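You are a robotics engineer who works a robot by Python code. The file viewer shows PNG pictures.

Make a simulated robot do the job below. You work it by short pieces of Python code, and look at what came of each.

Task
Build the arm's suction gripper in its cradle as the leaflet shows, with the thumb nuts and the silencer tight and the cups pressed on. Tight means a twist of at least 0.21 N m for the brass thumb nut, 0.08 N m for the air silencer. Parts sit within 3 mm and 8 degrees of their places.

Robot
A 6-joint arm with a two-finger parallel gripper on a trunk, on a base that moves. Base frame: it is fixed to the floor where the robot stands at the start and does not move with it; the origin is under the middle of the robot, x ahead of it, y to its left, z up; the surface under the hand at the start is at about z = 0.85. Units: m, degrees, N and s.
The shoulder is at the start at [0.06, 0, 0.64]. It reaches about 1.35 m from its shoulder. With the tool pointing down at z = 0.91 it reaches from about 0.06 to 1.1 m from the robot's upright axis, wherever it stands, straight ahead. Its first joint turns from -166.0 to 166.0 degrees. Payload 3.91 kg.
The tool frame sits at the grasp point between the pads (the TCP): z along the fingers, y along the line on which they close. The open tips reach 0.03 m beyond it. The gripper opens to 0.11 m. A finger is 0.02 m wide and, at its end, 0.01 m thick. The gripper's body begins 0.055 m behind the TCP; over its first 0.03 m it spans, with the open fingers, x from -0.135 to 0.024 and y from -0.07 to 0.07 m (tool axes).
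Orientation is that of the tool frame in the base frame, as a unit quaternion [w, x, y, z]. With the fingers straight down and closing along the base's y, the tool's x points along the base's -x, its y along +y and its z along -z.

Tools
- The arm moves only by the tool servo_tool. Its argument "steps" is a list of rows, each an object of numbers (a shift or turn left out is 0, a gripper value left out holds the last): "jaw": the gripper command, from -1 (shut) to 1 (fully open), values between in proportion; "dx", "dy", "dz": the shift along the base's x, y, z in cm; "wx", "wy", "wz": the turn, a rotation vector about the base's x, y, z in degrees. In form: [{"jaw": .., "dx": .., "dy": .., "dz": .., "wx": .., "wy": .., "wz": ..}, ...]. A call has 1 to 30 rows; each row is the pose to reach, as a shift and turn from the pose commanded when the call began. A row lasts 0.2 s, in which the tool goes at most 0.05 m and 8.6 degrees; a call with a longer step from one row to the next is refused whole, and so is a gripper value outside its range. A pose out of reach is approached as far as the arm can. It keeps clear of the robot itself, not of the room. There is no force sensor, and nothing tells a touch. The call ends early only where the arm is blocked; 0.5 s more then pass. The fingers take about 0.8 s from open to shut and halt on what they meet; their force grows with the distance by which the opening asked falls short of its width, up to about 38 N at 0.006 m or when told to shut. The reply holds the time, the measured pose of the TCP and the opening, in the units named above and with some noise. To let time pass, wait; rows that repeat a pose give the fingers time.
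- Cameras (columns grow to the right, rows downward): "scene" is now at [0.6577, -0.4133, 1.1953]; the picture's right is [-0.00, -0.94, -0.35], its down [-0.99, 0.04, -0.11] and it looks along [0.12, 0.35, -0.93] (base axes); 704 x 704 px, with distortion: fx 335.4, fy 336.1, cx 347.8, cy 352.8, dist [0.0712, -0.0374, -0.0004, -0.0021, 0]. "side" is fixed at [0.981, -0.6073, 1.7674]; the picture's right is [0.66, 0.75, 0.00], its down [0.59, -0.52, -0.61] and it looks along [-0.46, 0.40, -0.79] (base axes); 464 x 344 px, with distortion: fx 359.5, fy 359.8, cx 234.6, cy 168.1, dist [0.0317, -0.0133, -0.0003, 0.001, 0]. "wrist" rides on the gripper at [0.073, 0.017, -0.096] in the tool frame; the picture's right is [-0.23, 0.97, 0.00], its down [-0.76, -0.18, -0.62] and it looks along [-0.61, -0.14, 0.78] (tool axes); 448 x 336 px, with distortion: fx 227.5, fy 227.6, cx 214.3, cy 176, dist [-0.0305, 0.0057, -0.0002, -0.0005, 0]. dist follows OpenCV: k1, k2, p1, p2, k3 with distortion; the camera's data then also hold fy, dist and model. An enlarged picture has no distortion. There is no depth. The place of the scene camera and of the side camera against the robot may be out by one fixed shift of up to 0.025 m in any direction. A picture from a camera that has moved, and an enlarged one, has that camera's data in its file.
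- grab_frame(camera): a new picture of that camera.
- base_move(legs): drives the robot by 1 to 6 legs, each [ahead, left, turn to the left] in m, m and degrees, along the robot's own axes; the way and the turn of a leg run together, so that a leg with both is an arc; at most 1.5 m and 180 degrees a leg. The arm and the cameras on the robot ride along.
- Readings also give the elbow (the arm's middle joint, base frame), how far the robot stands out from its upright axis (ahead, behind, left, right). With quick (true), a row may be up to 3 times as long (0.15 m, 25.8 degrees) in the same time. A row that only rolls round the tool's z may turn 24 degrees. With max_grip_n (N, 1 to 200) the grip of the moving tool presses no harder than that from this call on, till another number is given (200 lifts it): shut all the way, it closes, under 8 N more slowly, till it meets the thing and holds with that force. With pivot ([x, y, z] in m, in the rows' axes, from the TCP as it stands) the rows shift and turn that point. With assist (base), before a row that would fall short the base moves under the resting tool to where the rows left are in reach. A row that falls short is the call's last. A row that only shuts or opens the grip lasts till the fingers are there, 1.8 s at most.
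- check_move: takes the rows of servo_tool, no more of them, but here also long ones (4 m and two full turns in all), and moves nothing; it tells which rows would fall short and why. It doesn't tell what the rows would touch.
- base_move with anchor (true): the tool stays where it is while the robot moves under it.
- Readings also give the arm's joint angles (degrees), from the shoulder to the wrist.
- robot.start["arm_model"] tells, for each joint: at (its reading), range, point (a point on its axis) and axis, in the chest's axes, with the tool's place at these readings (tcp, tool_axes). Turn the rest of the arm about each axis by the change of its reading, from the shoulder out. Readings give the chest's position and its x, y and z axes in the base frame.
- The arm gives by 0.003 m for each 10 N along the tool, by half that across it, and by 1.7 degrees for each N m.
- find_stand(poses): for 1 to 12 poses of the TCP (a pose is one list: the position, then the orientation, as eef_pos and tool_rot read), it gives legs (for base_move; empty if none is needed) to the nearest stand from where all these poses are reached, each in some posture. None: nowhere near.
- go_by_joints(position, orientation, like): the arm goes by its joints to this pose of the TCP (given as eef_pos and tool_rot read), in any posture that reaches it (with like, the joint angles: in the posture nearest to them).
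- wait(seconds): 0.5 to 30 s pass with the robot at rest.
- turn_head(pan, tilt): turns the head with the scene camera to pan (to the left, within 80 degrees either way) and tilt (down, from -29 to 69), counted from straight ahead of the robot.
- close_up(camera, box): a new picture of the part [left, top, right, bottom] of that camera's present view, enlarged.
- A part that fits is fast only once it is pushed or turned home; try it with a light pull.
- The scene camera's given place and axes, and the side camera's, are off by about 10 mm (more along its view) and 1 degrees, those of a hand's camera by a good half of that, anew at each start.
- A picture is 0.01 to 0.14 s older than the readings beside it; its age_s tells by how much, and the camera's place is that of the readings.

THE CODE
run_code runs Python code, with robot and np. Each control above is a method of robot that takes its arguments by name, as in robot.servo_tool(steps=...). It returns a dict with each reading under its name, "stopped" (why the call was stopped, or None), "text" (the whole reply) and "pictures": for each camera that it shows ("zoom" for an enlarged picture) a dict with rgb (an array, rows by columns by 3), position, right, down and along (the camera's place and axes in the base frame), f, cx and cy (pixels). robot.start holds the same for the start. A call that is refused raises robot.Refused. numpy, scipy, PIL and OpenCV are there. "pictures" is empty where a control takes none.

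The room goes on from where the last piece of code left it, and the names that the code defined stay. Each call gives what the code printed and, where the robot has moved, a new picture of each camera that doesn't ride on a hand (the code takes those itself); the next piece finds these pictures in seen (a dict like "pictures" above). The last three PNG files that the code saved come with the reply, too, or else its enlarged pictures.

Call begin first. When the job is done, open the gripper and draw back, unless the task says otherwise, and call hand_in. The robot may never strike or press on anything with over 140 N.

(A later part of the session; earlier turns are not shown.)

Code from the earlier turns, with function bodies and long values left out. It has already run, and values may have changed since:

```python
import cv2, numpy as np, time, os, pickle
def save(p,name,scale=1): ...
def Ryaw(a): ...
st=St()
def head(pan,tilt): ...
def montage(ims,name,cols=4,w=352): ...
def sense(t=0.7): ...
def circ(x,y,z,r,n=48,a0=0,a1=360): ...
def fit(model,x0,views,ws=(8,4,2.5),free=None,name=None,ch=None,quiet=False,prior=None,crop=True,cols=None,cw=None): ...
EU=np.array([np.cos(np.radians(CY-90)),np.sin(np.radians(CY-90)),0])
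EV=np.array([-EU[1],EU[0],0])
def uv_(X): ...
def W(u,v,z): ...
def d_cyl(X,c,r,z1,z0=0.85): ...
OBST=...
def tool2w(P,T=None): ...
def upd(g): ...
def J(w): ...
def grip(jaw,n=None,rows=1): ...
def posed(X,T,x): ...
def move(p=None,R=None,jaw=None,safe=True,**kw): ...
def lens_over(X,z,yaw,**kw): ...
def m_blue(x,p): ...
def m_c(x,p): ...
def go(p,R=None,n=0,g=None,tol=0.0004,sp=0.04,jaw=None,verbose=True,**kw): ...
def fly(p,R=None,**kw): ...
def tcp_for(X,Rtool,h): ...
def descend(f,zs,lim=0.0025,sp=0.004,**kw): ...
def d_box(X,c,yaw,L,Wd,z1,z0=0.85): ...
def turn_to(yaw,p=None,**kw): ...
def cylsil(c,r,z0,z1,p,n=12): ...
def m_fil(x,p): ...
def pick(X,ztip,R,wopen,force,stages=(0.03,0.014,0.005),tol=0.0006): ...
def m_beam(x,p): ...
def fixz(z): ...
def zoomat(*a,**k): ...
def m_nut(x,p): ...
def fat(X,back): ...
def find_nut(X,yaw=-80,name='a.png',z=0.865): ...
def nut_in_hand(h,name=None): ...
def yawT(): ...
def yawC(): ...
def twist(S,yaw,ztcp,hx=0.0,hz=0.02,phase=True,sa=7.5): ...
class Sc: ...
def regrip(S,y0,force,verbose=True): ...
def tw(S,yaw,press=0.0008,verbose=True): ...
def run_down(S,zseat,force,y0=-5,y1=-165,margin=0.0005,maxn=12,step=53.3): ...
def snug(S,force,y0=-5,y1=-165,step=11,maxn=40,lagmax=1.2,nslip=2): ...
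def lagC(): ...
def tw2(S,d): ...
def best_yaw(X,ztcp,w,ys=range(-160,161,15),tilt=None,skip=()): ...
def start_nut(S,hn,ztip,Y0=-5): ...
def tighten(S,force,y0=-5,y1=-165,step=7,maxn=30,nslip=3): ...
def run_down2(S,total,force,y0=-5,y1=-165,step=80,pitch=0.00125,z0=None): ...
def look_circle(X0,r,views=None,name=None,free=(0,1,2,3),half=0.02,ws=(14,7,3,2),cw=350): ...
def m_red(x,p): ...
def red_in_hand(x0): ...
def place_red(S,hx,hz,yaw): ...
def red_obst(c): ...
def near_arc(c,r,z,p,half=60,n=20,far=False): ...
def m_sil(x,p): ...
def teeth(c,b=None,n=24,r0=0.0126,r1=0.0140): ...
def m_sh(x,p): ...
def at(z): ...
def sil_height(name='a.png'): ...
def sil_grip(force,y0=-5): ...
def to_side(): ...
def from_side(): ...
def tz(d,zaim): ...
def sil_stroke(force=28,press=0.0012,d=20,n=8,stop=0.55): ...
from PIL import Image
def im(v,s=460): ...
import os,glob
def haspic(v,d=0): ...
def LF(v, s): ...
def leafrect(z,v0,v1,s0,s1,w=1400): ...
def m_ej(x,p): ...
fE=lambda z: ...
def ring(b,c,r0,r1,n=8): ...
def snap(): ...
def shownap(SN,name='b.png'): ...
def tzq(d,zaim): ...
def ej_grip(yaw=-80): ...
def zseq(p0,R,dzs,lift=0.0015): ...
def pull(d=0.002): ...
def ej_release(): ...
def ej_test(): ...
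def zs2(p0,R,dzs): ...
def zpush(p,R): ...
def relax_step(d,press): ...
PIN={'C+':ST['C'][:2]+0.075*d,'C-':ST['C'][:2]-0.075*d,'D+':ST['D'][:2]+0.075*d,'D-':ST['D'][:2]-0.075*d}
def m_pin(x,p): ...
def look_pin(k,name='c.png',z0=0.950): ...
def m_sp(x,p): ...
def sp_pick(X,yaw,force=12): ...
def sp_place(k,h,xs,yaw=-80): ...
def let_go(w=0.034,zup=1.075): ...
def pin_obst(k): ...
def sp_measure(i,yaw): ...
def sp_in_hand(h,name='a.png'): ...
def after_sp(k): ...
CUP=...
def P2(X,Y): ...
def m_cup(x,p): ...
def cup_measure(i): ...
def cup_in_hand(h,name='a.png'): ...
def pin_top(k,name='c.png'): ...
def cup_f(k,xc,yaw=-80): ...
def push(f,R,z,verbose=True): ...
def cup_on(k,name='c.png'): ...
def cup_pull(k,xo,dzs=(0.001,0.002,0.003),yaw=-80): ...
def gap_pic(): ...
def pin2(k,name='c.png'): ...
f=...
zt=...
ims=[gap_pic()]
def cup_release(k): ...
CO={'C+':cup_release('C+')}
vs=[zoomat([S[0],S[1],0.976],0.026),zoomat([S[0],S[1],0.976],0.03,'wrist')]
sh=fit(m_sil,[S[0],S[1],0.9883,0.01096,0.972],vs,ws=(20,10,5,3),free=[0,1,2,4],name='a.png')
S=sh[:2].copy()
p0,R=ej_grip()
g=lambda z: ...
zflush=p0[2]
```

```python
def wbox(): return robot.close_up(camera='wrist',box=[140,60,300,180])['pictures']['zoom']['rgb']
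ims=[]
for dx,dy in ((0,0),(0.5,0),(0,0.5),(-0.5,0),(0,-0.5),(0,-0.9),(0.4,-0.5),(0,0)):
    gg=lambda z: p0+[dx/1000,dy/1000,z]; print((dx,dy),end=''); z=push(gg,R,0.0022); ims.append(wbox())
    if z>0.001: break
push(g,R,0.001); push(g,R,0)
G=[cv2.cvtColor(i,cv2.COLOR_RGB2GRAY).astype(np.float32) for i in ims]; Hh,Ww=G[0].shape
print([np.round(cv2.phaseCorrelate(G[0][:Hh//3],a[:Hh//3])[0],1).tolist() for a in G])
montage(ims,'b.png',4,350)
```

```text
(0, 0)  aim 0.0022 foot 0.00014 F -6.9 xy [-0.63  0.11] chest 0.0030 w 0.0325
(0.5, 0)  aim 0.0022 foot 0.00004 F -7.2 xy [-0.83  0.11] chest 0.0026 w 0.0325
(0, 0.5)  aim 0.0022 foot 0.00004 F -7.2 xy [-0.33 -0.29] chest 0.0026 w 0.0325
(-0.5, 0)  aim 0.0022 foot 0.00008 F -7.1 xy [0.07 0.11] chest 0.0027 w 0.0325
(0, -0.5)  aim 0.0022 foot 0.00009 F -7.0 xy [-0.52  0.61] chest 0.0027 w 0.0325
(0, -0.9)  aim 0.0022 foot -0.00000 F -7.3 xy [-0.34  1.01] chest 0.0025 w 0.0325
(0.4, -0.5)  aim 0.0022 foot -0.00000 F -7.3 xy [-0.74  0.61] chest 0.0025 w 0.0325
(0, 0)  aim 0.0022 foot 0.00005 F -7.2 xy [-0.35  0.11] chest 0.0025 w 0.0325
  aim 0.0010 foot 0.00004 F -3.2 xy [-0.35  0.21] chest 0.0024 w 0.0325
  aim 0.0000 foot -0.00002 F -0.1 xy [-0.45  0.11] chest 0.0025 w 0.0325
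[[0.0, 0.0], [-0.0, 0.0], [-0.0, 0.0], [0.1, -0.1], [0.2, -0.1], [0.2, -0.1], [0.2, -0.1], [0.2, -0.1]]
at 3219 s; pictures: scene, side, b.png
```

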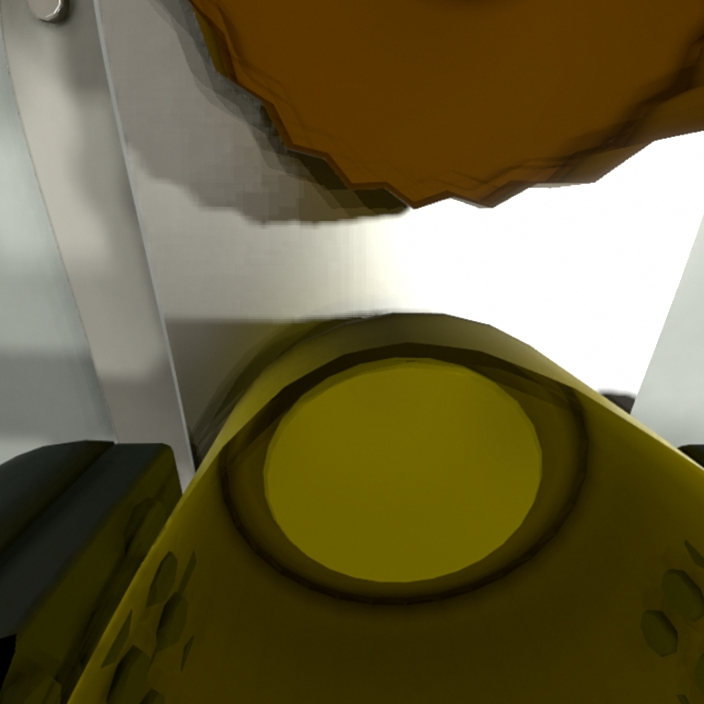

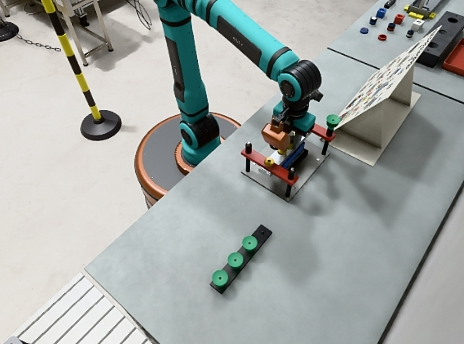

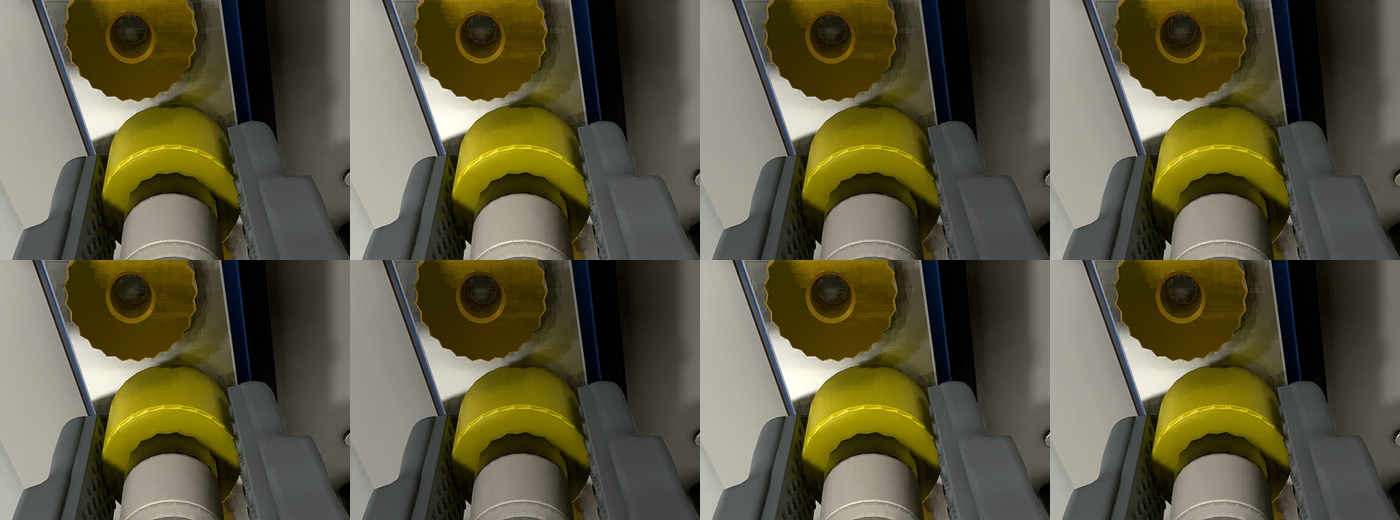

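```python
ej_release(); go([S[0],S[1],1.09],sp=0.015,verbose=False); st.skip=[]
def cup_fetch(i):
    head(0,22); fly([*CUP[i],1.09],Ryaw(-80),jaw=J(0.058),verbose=False); go([*CUP[i],0.99],verbose=False); go([*CUP[i],0.965],verbose=False)
    x=cup_measure(i); assert np.linalg.norm(x[:2]-CUP[i])<0.0015 and abs(x[2]-0.8931)<0.0006
    CUP[i]=(x[:2]+x[3:5])/2; st.skip=[('fing','cups')]
    h=pick(CUP[i],0.869,Ryaw(-80),0.058,200,stages=(0.04,0.02,0.008))-[0,0,0.008]
    p0=st.T[0].copy()
    for dz in (0.003,0.007,0.012,0.022):
        e=go(p0+[0,0,dz],g=0,sp=0.003,verbose=False); assert e[2]>-0.003
    head(0,15); fly([st.pt[0],st.pt[1],1.09],verbose=False); st.skip=[]; return h
def cup_over(k,h):
    fly([*PIN[k],1.09],Ryaw(-80),verbose=False); go([*PIN[k],1.06],verbose=False)
    xc=cup_in_hand(h); x=pin_top(k); assert np.linalg.norm(x-PIN[k])<0.002; PIN[k]=x; return xc
h=cup_fetch(2); fly([0.55,-0.12,1.09],verbose=False); xc=cup_over('C-',h)
```

```text
grip: true p [0.54077, 0.00589, 0.97397] yaw -79.94 zax [-0.0012, -0.0015] w 0.0506
fit [0.68388, -0.28471, 0.89314, 0.68387, -0.28468] n 160 med px 0.59 inl 0.64
true p [0.68377, -0.28421, 0.89923] yaw -79.94 zax [-0.0022, -0.004] w 0.0578 | true-aim mm [-0.11  0.48  0.23] [-0.23  0.13  0.06]
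grip: true p [0.68374, -0.28442, 0.89913] yaw -79.91 zax [0.0017, 0.0002] w 0.0380
base point in tool [-0.0003 -0.      0.0491]
fit [-8e-05, -0.00043, 0.0407, -0.01049, 0.0156] n 127 med px 0.53 inl 0.69
tilt deg [-0.6   0.89]
fit [0.45038, 0.09602] n 47 med px 0.33 inl 0.91
pin moved mm [-0.48  0.35]
at 3259 s; pictures: scene, side, a.png, c.png
```

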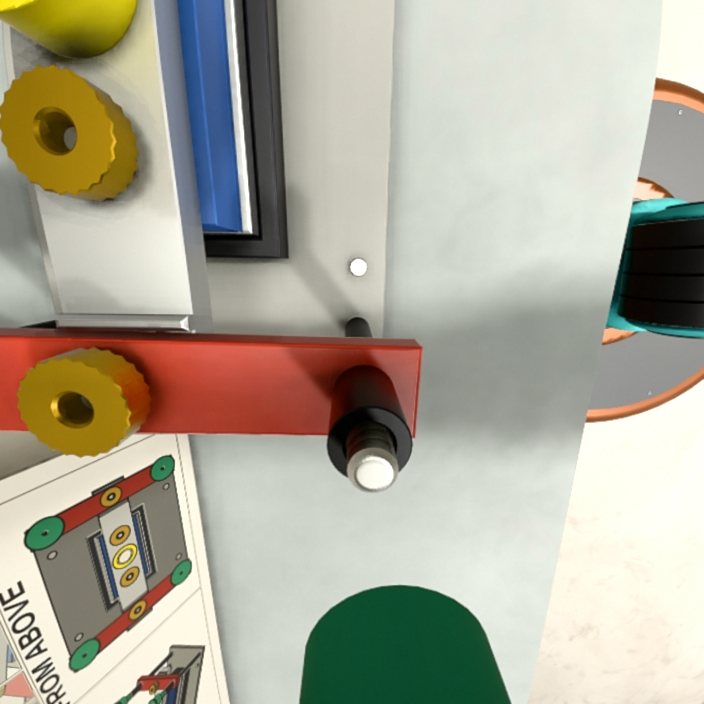

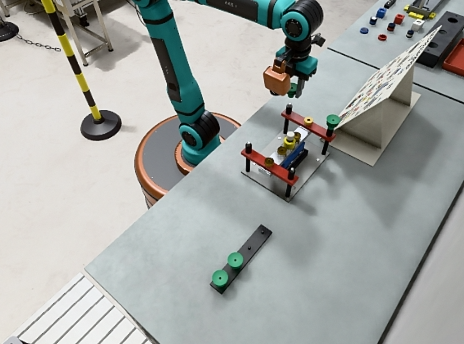

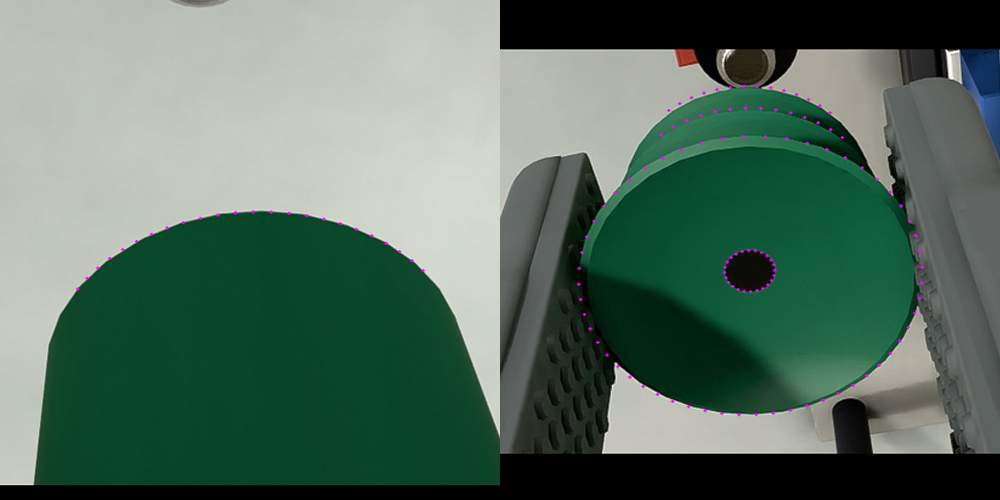

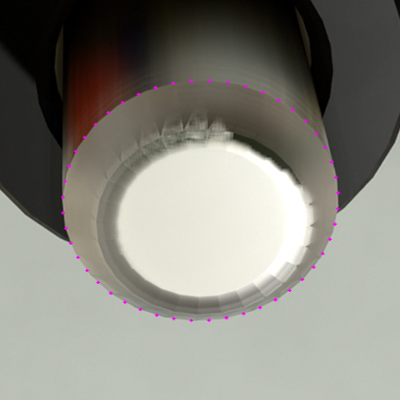

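```python
def cup_f(k,xc,yaw=-80):
    R=Ryaw(yaw); hh=np.array(xc[:3]); return (lambda z: tcp_for([*PIN[k],z],R,hh)),R
def cup_insert(k,xc):
    f,R=cup_f(k,xc); st.skip=[('fing','pin'+k),('fing','red'+k[0])]
    for z in (1.006,0.999): go(f(z),R,sp=0.006,verbose=False)
    go(f(0.9945),R,sp=0.003,n=4,tol=0.0005)
    ims=[]
    for z in (0.992,0.9905,0.989,0.9878,0.9866,0.9854,0.9842,0.983,0.982,0.981,0.980,0.9785,0.976,0.973):
        zt=push(f,R,z)
        if zt>0.983 and zt-z>0.0045: print('stuck high'); push(f,R,zt); return None
        if z in (0.980,0.973): ims.append(gap_pic())
    push(f,R,0.977,False); zs=push(f,R,zt+0.0001)
    for dz in (0.0008,0.0016): zp=push(f,R,zs+dz); ims.append(gap_pic())
    push(f,R,zs+0.0006,False); push(f,R,zs-0.0003); montage(ims,'b.png',4,350)
    return f,R,zs,zp
res=cup_insert('C-',xc)
```

```text
true p [0.45132, 0.09601, 1.03561] yaw -79.92 zax [0.0018, -0.0012] w 0.0380 | true-aim mm [ 0.53 -0.16  0.41] [-0.07 -0.1   0.08]
  aim 0.9920 foot 0.99287 F 2.9 xy [ 0.9  -0.36] chest 0.0014 w 0.0380
  aim 0.9905 foot 0.98997 F -1.8 xy [ 0.1  -0.66] chest 0.0014 w 0.0380
  aim 0.9890 foot 0.98908 F 0.3 xy [ 1.1  -0.56] chest 0.0014 w 0.0380
  aim 0.9878 foot 0.98874 F 3.1 xy [ 1.   -0.46] chest 0.0013 w 0.0380
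  aim 0.9866 foot 0.98821 F 5.4 xy [ 0.79 -0.27] chest 0.0011 w 0.0380
  aim 0.9854 foot 0.98529 F -0.4 xy [ 0.5  -0.06] chest 0.0014 w 0.0380
  aim 0.9842 foot 0.98428 F 0.3 xy [ 0.4  -0.06] chest 0.0014 w 0.0380
  aim 0.9830 foot 0.98328 F 0.9 xy [ 0.4  -0.16] chest 0.0014 w 0.0380
  aim 0.9820 foot 0.98118 F -2.7 xy [ 0.4  -0.16] chest 0.0014 w 0.0380
  aim 0.9810 foot 0.98056 F -1.5 xy [ 0.39 -0.57] chest 0.0013 w 0.0380
  aim 0.9800 foot 0.98075 F 2.5 xy [ 0.18 -0.16] chest 0.0011 w 0.0380
  aim 0.9785 foot 0.98070 F 7.3 xy [ 0.17 -0.16] chest 0.0011 w 0.0380
  aim 0.9760 foot 0.98058 F 15.3 xy [-0.35  0.24] chest 0.0008 w 0.0380
  aim 0.9730 foot 0.98057 F 25.2 xy [-0.44  0.35] chest 0.0007 w 0.0380
  aim 0.9807 foot 0.98069 F 0.1 xy [-0.23  0.35] chest 0.0017 w 0.0380
  aim 0.9815 foot 0.98079 F -2.3 xy [-0.36  0.24] chest 0.0018 w 0.0380
  aim 0.9823 foot 0.98092 F -4.6 xy [-0.07  0.14] chest 0.0017 w 0.0380
  aim 0.9804 foot 0.98072 F 1.1 xy [-0.18  0.24] chest 0.0012 w 0.0380
at 3289 s; pictures: scene, side, b.png
```

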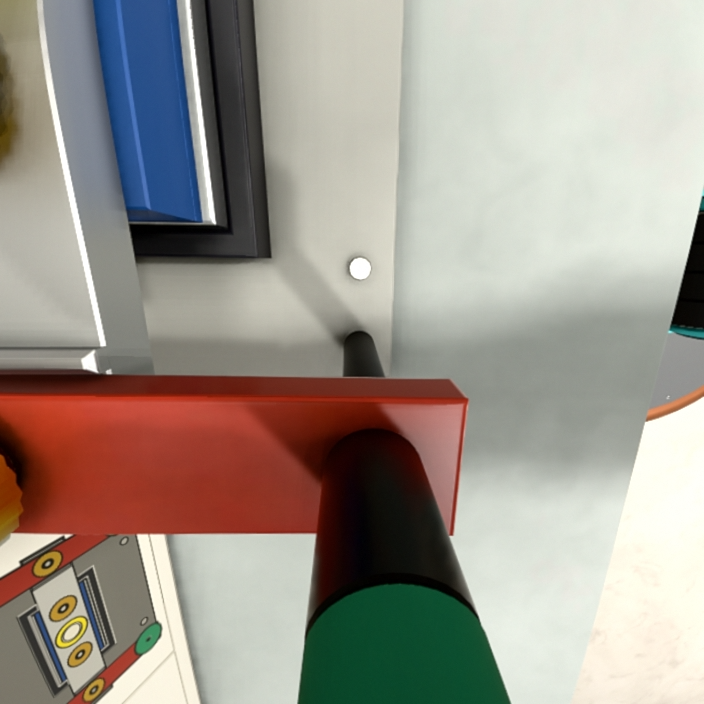

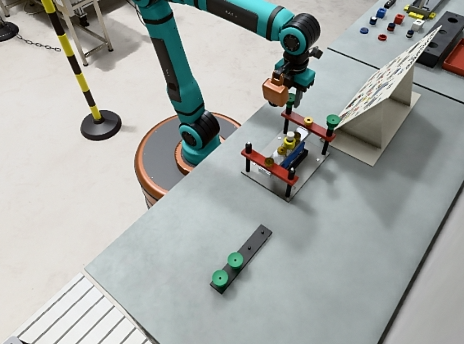

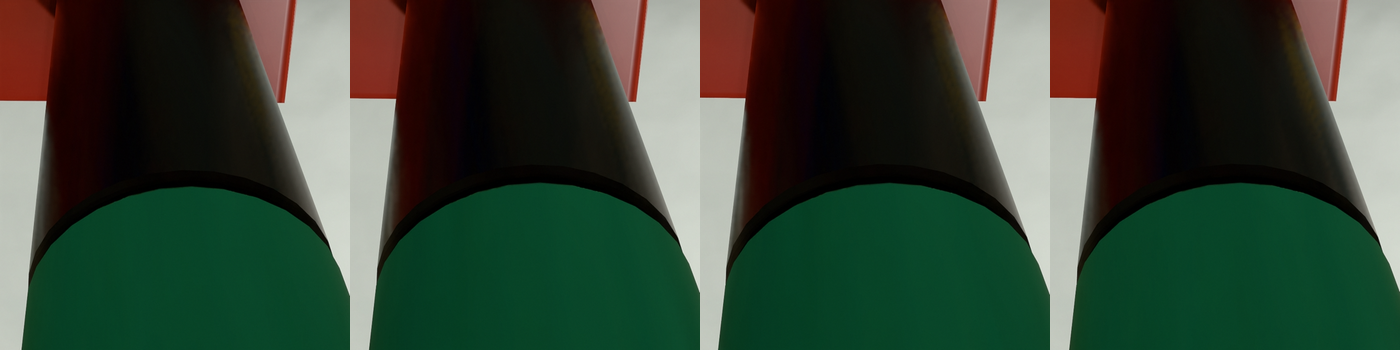

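```python
CO['C-']=cup_release('C-'); save(np.array(Image.open('c.png')),'w.png')
fly([0.55,-0.12,1.09],verbose=False)
h=cup_fetch(3); xc=cup_over('D+',h)
assert abs(xc[0])<0.0015 and abs(xc[1])<0.0015 and max(abs(xc[3:]))<0.045
res=cup_insert('D+',xc)
```

```text
grip: true p [0.45062, 0.0963, 1.02042] yaw -80.38 zax [-0.0027, 0.0036] w 0.0577
fit [0.45035, 0.09593, 1.01551, 0.45034, 0.09597] n 160 med px 0.54 inl 0.65
C- rim - pin mm [-0.03 -0.09] foot z 0.98035
fit [0.69422, -0.34381, 0.89319, 0.6942, -0.34377] n 159 med px 0.65 inl 0.65
true p [0.69432, -0.34335, 0.89905] yaw -80.28 zax [0.0011, 0.002] w 0.0577 | true-aim mm [0.11 0.44 0.05] [ 0.11 -0.06 -0.28]
grip: true p [0.69402, -0.34355, 0.89917] yaw -80.28 zax [-0.0005, 0.0038] w 0.0375
base point in tool [-0.0005  0.0001  0.0492]
fit [-0.00111, 2e-05, 0.04076, 0.00905, -0.00082] n 113 med px 0.27 inl 0.88
tilt deg [ 0.52 -0.05]
fit [0.63407, -0.08557] n 44 med px 0.24 inl 0.95
pin moved mm [-0.52 -0.4 ]
true p [0.63457, -0.08483, 1.03604] yaw -79.80 zax [0.0022, 0.0074] w 0.0375 | true-aim mm [ 0.71 -0.35  0.78] [ 0.42 -0.13  0.2 ]
  aim 0.9920 foot 0.99204 F 0.1 xy [0.6  0.47] chest 0.0029 w 0.0375
  aim 0.9905 foot 0.98985 F -2.2 xy [-0.4  -0.23] chest 0.0029 w 0.0375
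  aim 0.9890 foot 0.98865 F -1.2 xy [ 0.7  -0.43] chest 0.0029 w 0.0375
  aim 0.9878 foot 0.98865 F 2.8 xy [ 0.7  -0.43] chest 0.0029 w 0.0375
  aim 0.9866 foot 0.98760 F 3.3 xy [ 0.6  -0.83] chest 0.0028 w 0.0375
  aim 0.9854 foot 0.98635 F 3.2 xy [ 0.5  -0.33] chest 0.0029 w 0.0375
  aim 0.9842 foot 0.98516 F 3.2 xy [ 0.5  -0.73] chest 0.0029 w 0.0375
  aim 0.9830 foot 0.98384 F 2.8 xy [ 0.4  -0.03] chest 0.0029 w 0.0375
  aim 0.9820 foot 0.98307 F 3.6 xy [-0.22 -0.03] chest 0.0030 w 0.0375
  aim 0.9810 foot 0.98188 F 2.9 xy [-0.01 -0.43] chest 0.0029 w 0.0375
  aim 0.9800 foot 0.98085 F 2.8 xy [-0.42 -0.33] chest 0.0031 w 0.0375
  aim 0.9785 foot 0.98014 F 5.5 xy [-0.11 -0.53] chest 0.0031 w 0.0375
  aim 0.9760 foot 0.98004 F 13.5 xy [-0.08 -0.63] chest 0.0028 w 0.0375
  aim 0.9730 foot 0.97984 F 22.8 xy [ 0.13 -0.62] chest 0.0021 w 0.0375
  aim 0.9799 foot 0.98014 F 0.7 xy [ 0.18 -0.05] chest 0.0029 w 0.0375
  aim 0.9809 foot 0.98011 F -2.7 xy [0.27 0.05] chest 0.0029 w 0.0375
  aim 0.9817 foot 0.98012 F -5.4 xy [ 0.19 -0.05] chest 0.0031 w 0.0375
  aim 0.9798 foot 0.98009 F 0.8 xy [ 0.24 -0.14] chest 0.0029 w 0.0375
at 3354 s; pictures: scene, side, a.png, c.png, b.png
```

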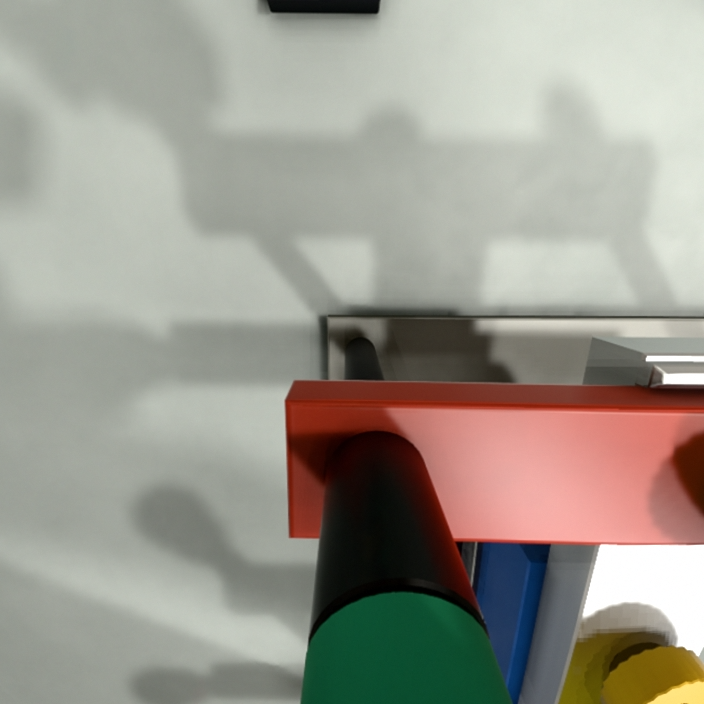

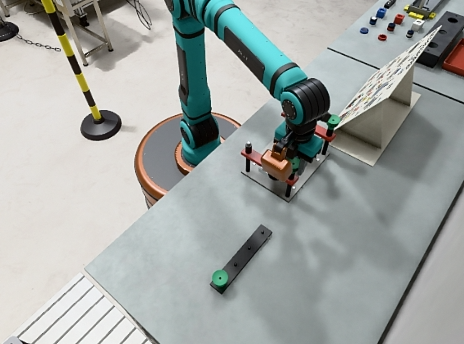

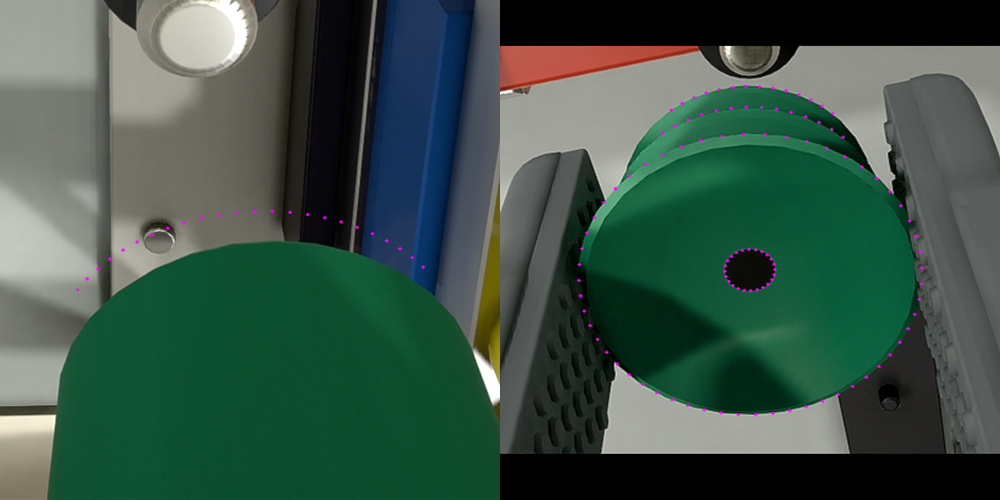

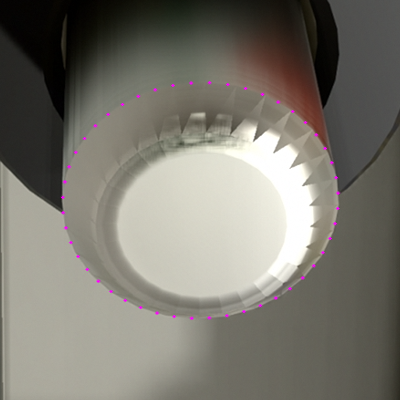

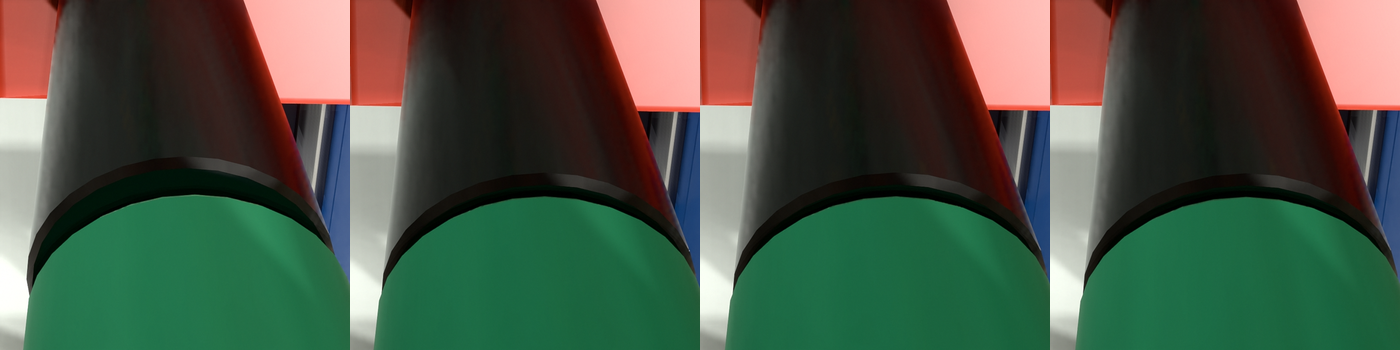

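```python
CO['D+']=cup_release('D+'); save(np.array(Image.open('c.png')),'w.png')
h=cup_fetch(4); fly([0.56,-0.2,1.09],verbose=False); xc=cup_over('D-',h)
```

```text
grip: true p [0.63395, -0.08421, 1.02059] yaw -80.25 zax [0.0031, -0.0013] w 0.0579
fit [0.63389, -0.08497, 1.01554, 0.6339, -0.08494] n 160 med px 0.61 inl 0.63
D+ rim - pin mm [-0.18  0.6 ] foot z 0.98038
fit [0.70458, -0.40288, 0.89314, 0.70456, -0.40285] n 160 med px 0.60 inl 0.64
true p [0.70453, -0.40304, 0.89883] yaw -79.80 zax [-0.0009, -0.0022] w 0.0579 | true-aim mm [-0.04 -0.17 -0.17] [-0.12  0.05  0.2 ]
grip: true p [0.70473, -0.40304, 0.89885] yaw -79.80 zax [-0.003, -0.0004] w 0.0377
base point in tool [0.0002 0.     0.0489]
fit [0.00053, -0.00033, 0.03999, -0.00974, 0.01278] n 126 med px 0.51 inl 0.67
tilt deg [-0.56  0.73]
fit [0.48605, -0.11] n 46 med px 0.31 inl 0.89
pin moved mm [-0.64  0.01]
at 3389 s; pictures: scene, side, w.png, a.png, c.png
```

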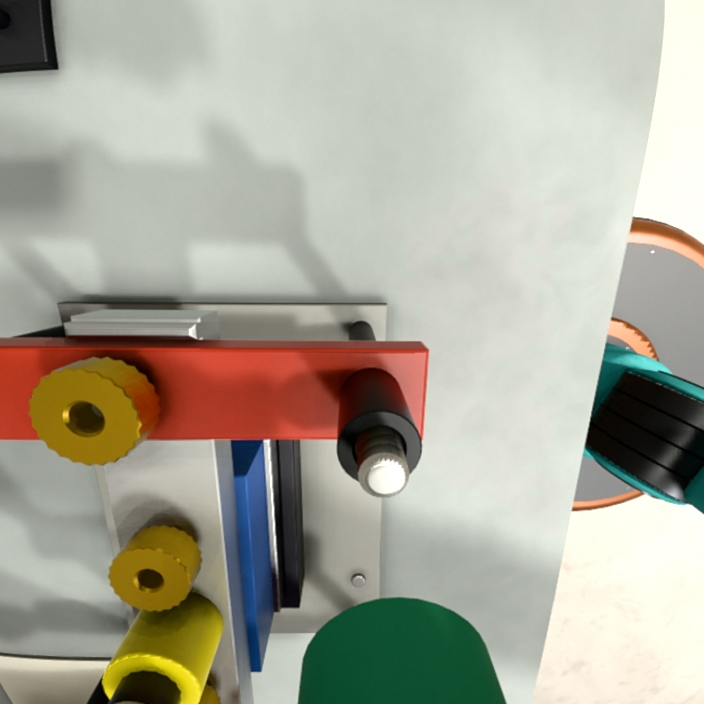

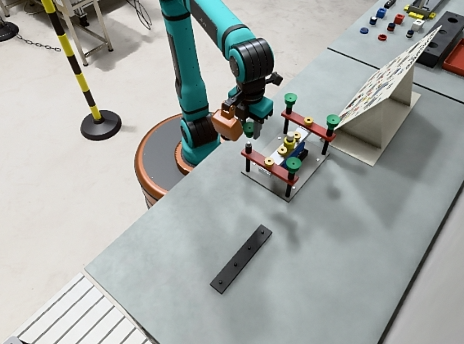

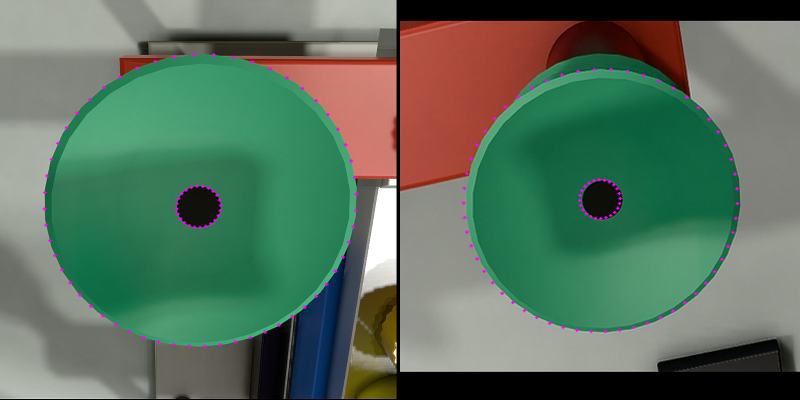

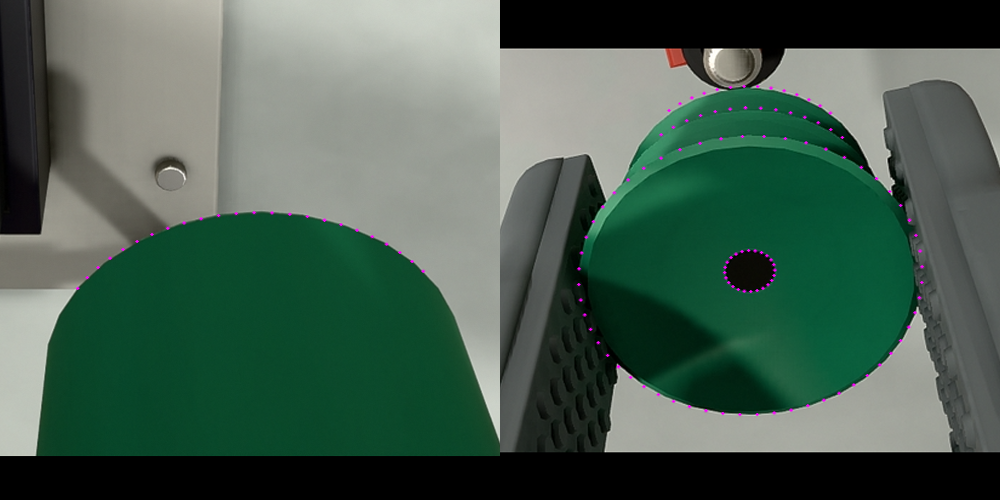

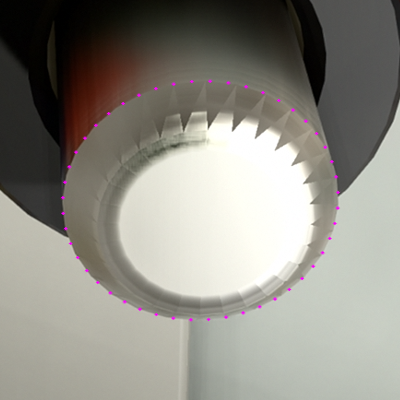

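```python
res=cup_insert('D-',xc)
if res and res[3]-res[2]<0.0005: CO['D-']=cup_release('D-')
```

```text
true p [0.48682, -0.11013, 1.0345] yaw -79.76 zax [-0.0011, 0.0008] w 0.0377 | true-aim mm [0.35 0.33 0.01] [0.04 0.06 0.24]
  aim 0.9920 foot 0.99171 F -1.0 xy [ 0.35 -0.37] chest 0.0017 w 0.0377
  aim 0.9905 foot 0.99061 F 0.4 xy [-0.55 -0.97] chest 0.0017 w 0.0377
  aim 0.9890 foot 0.98873 F -0.9 xy [-0.75 -0.37] chest 0.0017 w 0.0377
  aim 0.9878 foot 0.98850 F 2.3 xy [-0.68 -0.15] chest 0.0016 w 0.0377
  aim 0.9866 foot 0.98809 F 5.0 xy [-0.38 -0.68] chest 0.0015 w 0.0377
  aim 0.9854 foot 0.98627 F 2.9 xy [-0.77 -0.58] chest 0.0019 w 0.0377
  aim 0.9842 foot 0.98572 F 5.1 xy [-1.07 -0.58] chest 0.0019 w 0.0377
  aim 0.9830 foot 0.98373 F 2.4 xy [-0.86 -0.17] chest 0.0018 w 0.0377
  aim 0.9820 foot 0.98313 F 3.8 xy [-1.05 -0.37] chest 0.0019 w 0.0377
  aim 0.9810 foot 0.98237 F 4.6 xy [-0.85 -0.47] chest 0.0018 w 0.0377
  aim 0.9800 foot 0.98046 F 1.5 xy [-0.65 -0.57] chest 0.0017 w 0.0377
  aim 0.9785 foot 0.98069 F 7.3 xy [-0.47 -0.27] chest 0.0016 w 0.0377
  aim 0.9760 foot 0.98069 F 15.6 xy [-0.25 -0.18] chest 0.0010 w 0.0377
  aim 0.9730 foot 0.98057 F 25.2 xy [-0.19 -0.39] chest 0.0007 w 0.0377
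  aim 0.9807 foot 0.98077 F 0.4 xy [ 0.34 -0.49] chest 0.0017 w 0.0377
  aim 0.9816 foot 0.98081 F -2.6 xy [ 0.35 -0.29] chest 0.0018 w 0.0377
  aim 0.9824 foot 0.98087 F -5.0 xy [ 0.44 -0.29] chest 0.0020 w 0.0377
  aim 0.9805 foot 0.98069 F 0.7 xy [-0.51 -0.26] chest 0.0021 w 0.0377
grip: true p [0.48556, -0.11143, 1.02091] yaw -80.18 zax [-0.0002, -0.003] w 0.0577
fit [0.48596, -0.11057, 1.0155, 0.48593, -0.11052] n 159 med px 0.70 inl 0.62
D- rim - pin mm [-0.09 -0.56] foot z 0.98034
at 3425 s; pictures: scene, side, b.png, c.png
```

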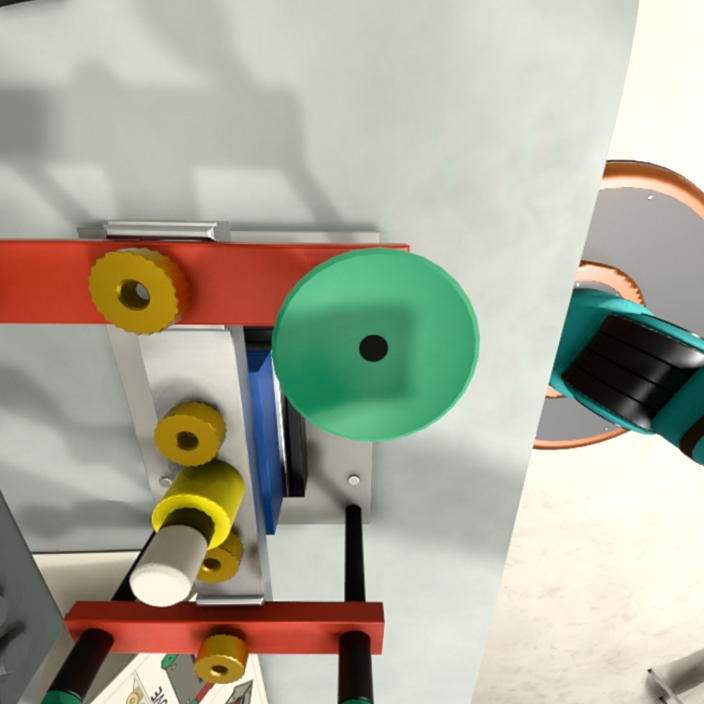

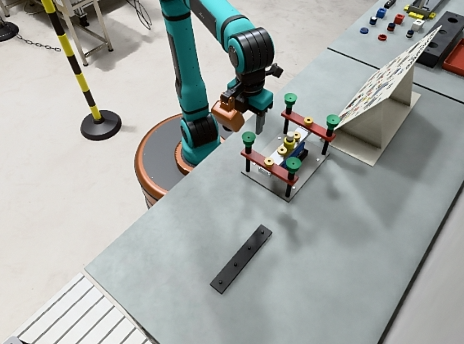

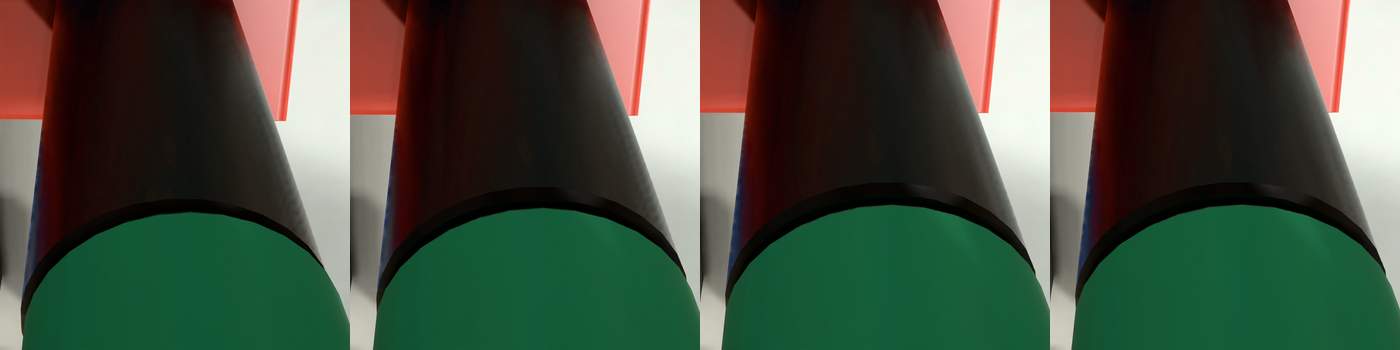

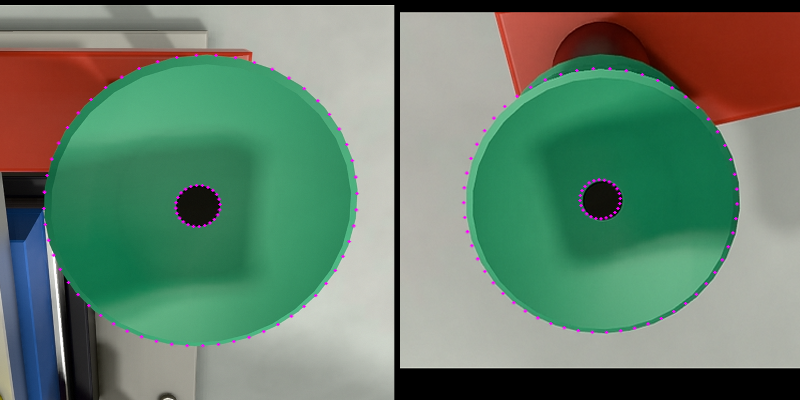

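```python
st.skip=[]
nom={'D-':(-0.075,-0.104),'C-':(-0.075,0.104),'C+':(0.075,0.104),'D+':(0.075,-0.104)}
for k in nom:
    fly([*PIN[k],1.10],Ryaw(-80),verbose=False); go([*PIN[k],1.085],verbose=False); x=cup_on(k,name=None)
    print('   off its place in the cradle frame, mm',np.round((np.array(uv_(np.r_[x[:2],0]))[:2]-nom[k])*1000,2)); fly([*PIN[k],1.10],verbose=False)
fly([S[0],S[1],1.10],verbose=False); go([S[0],S[1],1.07],verbose=False)
vs=[zoomat([S[0],S[1],0.976],0.026),zoomat([S[0],S[1],0.976],0.03,'wrist')]
sh=fit(m_sil,[S[0],S[1],0.9883,0.01096,0.972],vs,ws=(20,10,5,3),free=[0,1,2,4]); print(np.round(np.array(uv_(sh[:3]))*1000,2))
fly([S[0],S[1],1.12],verbose=False); fly(W(0,0.03,1.2),verbose=False); head(0,10); top=sense(0.5); save(top,'a.png',1.6); head(0,22)
fly(W(0.22,-0.13,1.15),verbose=False); turn_to(100,verbose=False); head(72,0); fly(W(0.33,-0.11,1.05),verbose=False); go(W(0.33,-0.11,0.90),sp=0.02,verbose=False)
sv=zoomat(W(0,0,0.945),0.19); save(np.rot90(sv['rgb'],-1).copy(),'b.png',2)
```

```text
fit [0.48591, -0.11056, 1.01549, 0.48588, -0.11051] n 160 med px 0.67 inl 0.62
D- rim - pin mm [-0.14 -0.56] foot z 0.98033
   off its place in the cradle frame, mm [ 0.15 -0.1 ]
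fit [0.4504, 0.09576, 1.01555, 0.45037, 0.09582] n 159 med px 0.69 inl 0.64
C- rim - pin mm [ 0.01 -0.26] foot z 0.98039
   off its place in the cradle frame, mm [0.85 1.26]
fit [0.59866, 0.11867, 1.01553, 0.59865, 0.11871] n 159 med px 0.61 inl 0.64
C+ rim - pin mm [-0.1  -0.23] foot z 0.98037
   off its place in the cradle frame, mm [ 0.84 -1.82]
fit [0.63372, -0.08523, 1.01556, 0.63372, -0.08519] n 159 med px 0.59 inl 0.63
D+ rim - pin mm [-0.35  0.34] foot z 0.98040
   off its place in the cradle frame, mm [ 0.12 -0.71]
fit [0.54192, 0.00462, 0.98825, 0.01096, 0.97224] n 119 med px 0.60 inl 0.66
[  0.24  -0.33 988.25]
at 3470 s; pictures: scene, side, a.png, b.png
```

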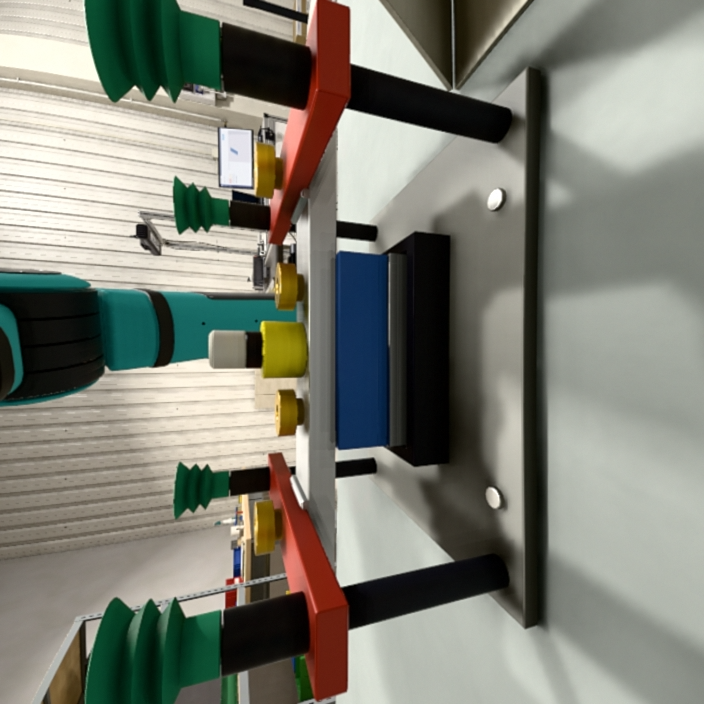

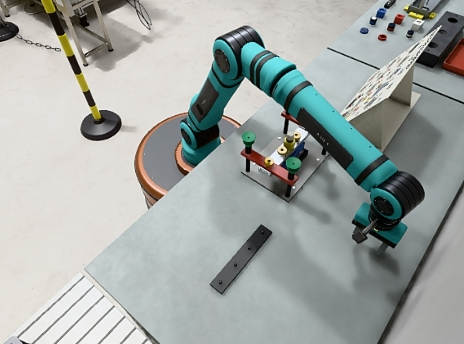

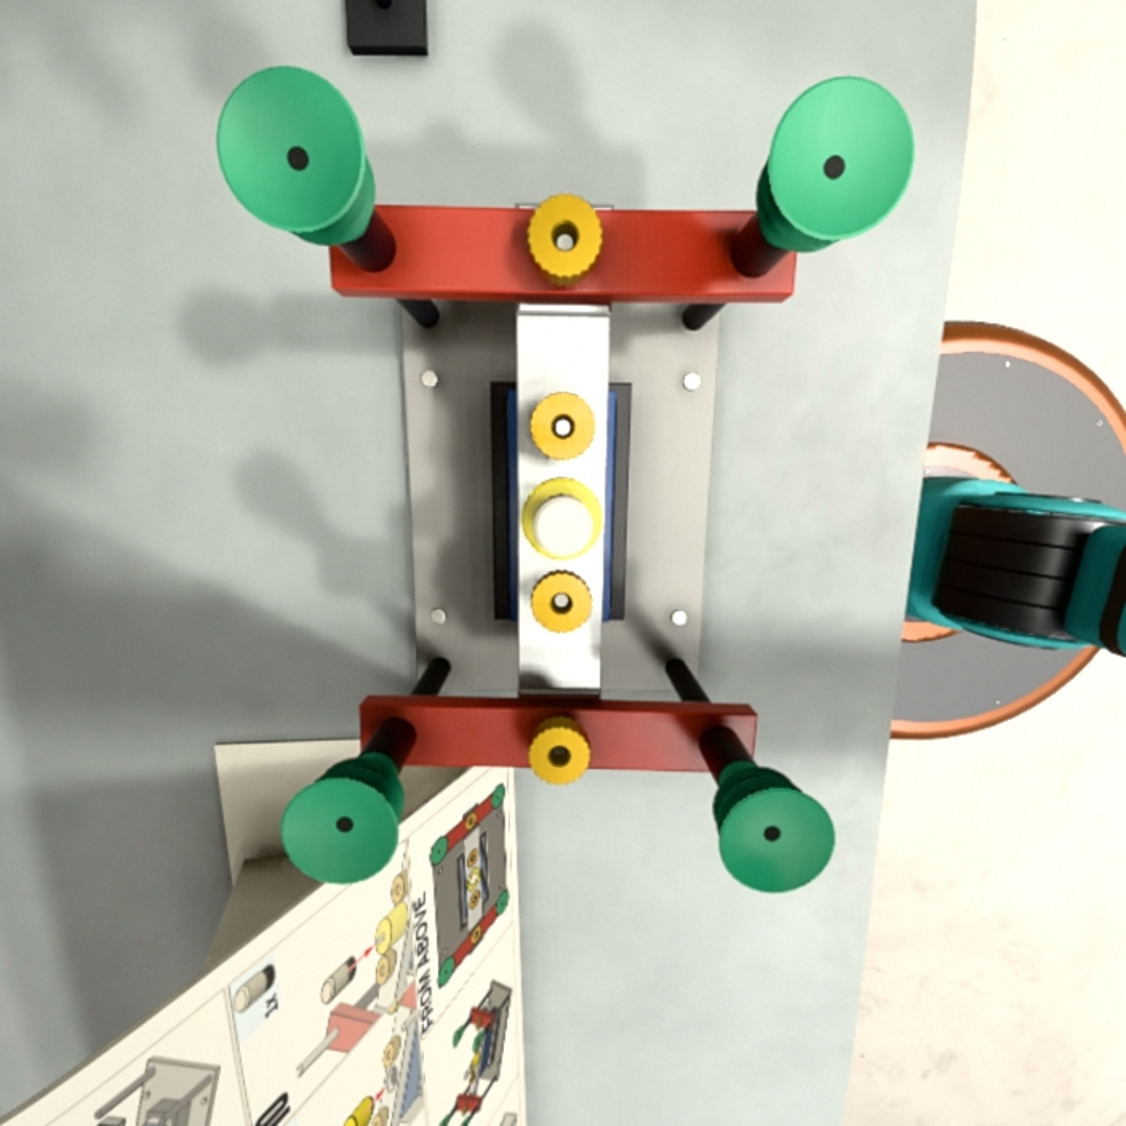

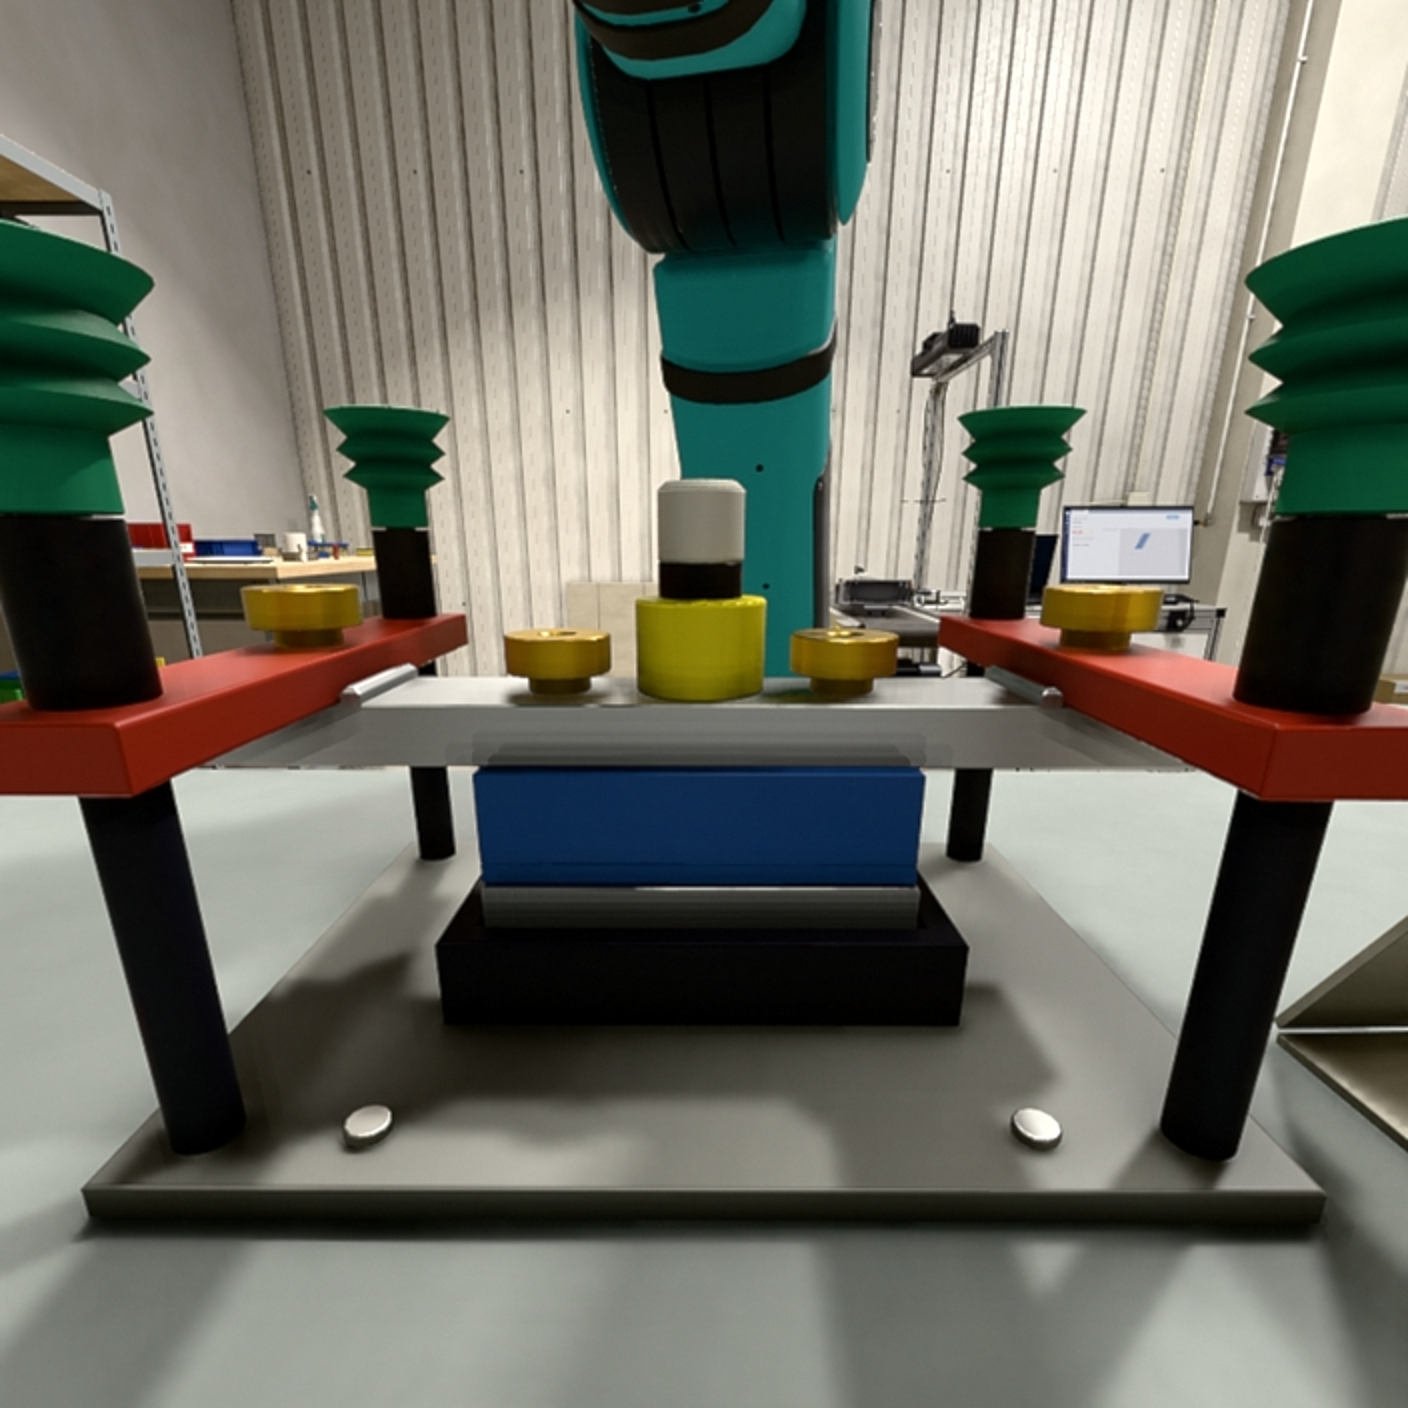

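```python
fly(W(0.33,-0.11,1.12),verbose=False); head(0,22); fly(W(0.2,-0.1,1.14),verbose=False); turn_to(-80,verbose=False)
out={}
Cc=(CO['C+'][:2]+CO['C-'][:2])/2; Dc=(CO['D+'][:2]+CO['D-'][:2])/2
ims=[]
for nm,c in (('D',Dc),('E',sh[:2]),('C',Cc)):
    fly([*c,1.12],Ryaw(-80),verbose=False); head(0,15); go([*c,1.09],verbose=False); r=[]
    for rep in range(2):
        sense(0.5)
        if nm=='E':
            v=zoomat([*c,0.9615],0.022); x=fit(lambda x,p:near_arc(x,0.01693,0.9615,p,half=110,n=50),[*c],[v],ws=(14,7,3),quiet=True,name='c.png',cw=450)
        else:
            v=zoomat([*c,0.9657],0.022); x=fit(lambda x,p:circ(x[0],x[1],0.9657,0.00513,48),[*c],[v],ws=(14,7,3),quiet=True,name='c.png',cw=450)
        r.append(x)
    ims.append(np.array(Image.open('c.png'))); out[nm]=np.mean(r,0); print(nm,np.round(r,5).tolist()); fly([*c,1.12],verbose=False)
d=out['E']-(out['C']+out['D'])/2; print('ejector - beam centre (u,v) mm',np.round([d@EU[:2]*1000,d@EV[:2]*1000],2), 'C-D',np.linalg.norm(out['C']-out['D']))
montage(ims,'b.png',3,450); os.remove('c.png')
```

```text
D [[0.55961, -0.09803], [0.55962, -0.09801]]
E [[0.54186, 0.0046], [0.54186, 0.0046]]
C [[0.5243, 0.10695], [0.52429, 0.10694]]
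ejector - beam centre (u,v) mm [-0.07  0.15] C-D 0.20798687131709886
at 3504 s; pictures: scene, side, b.png
```

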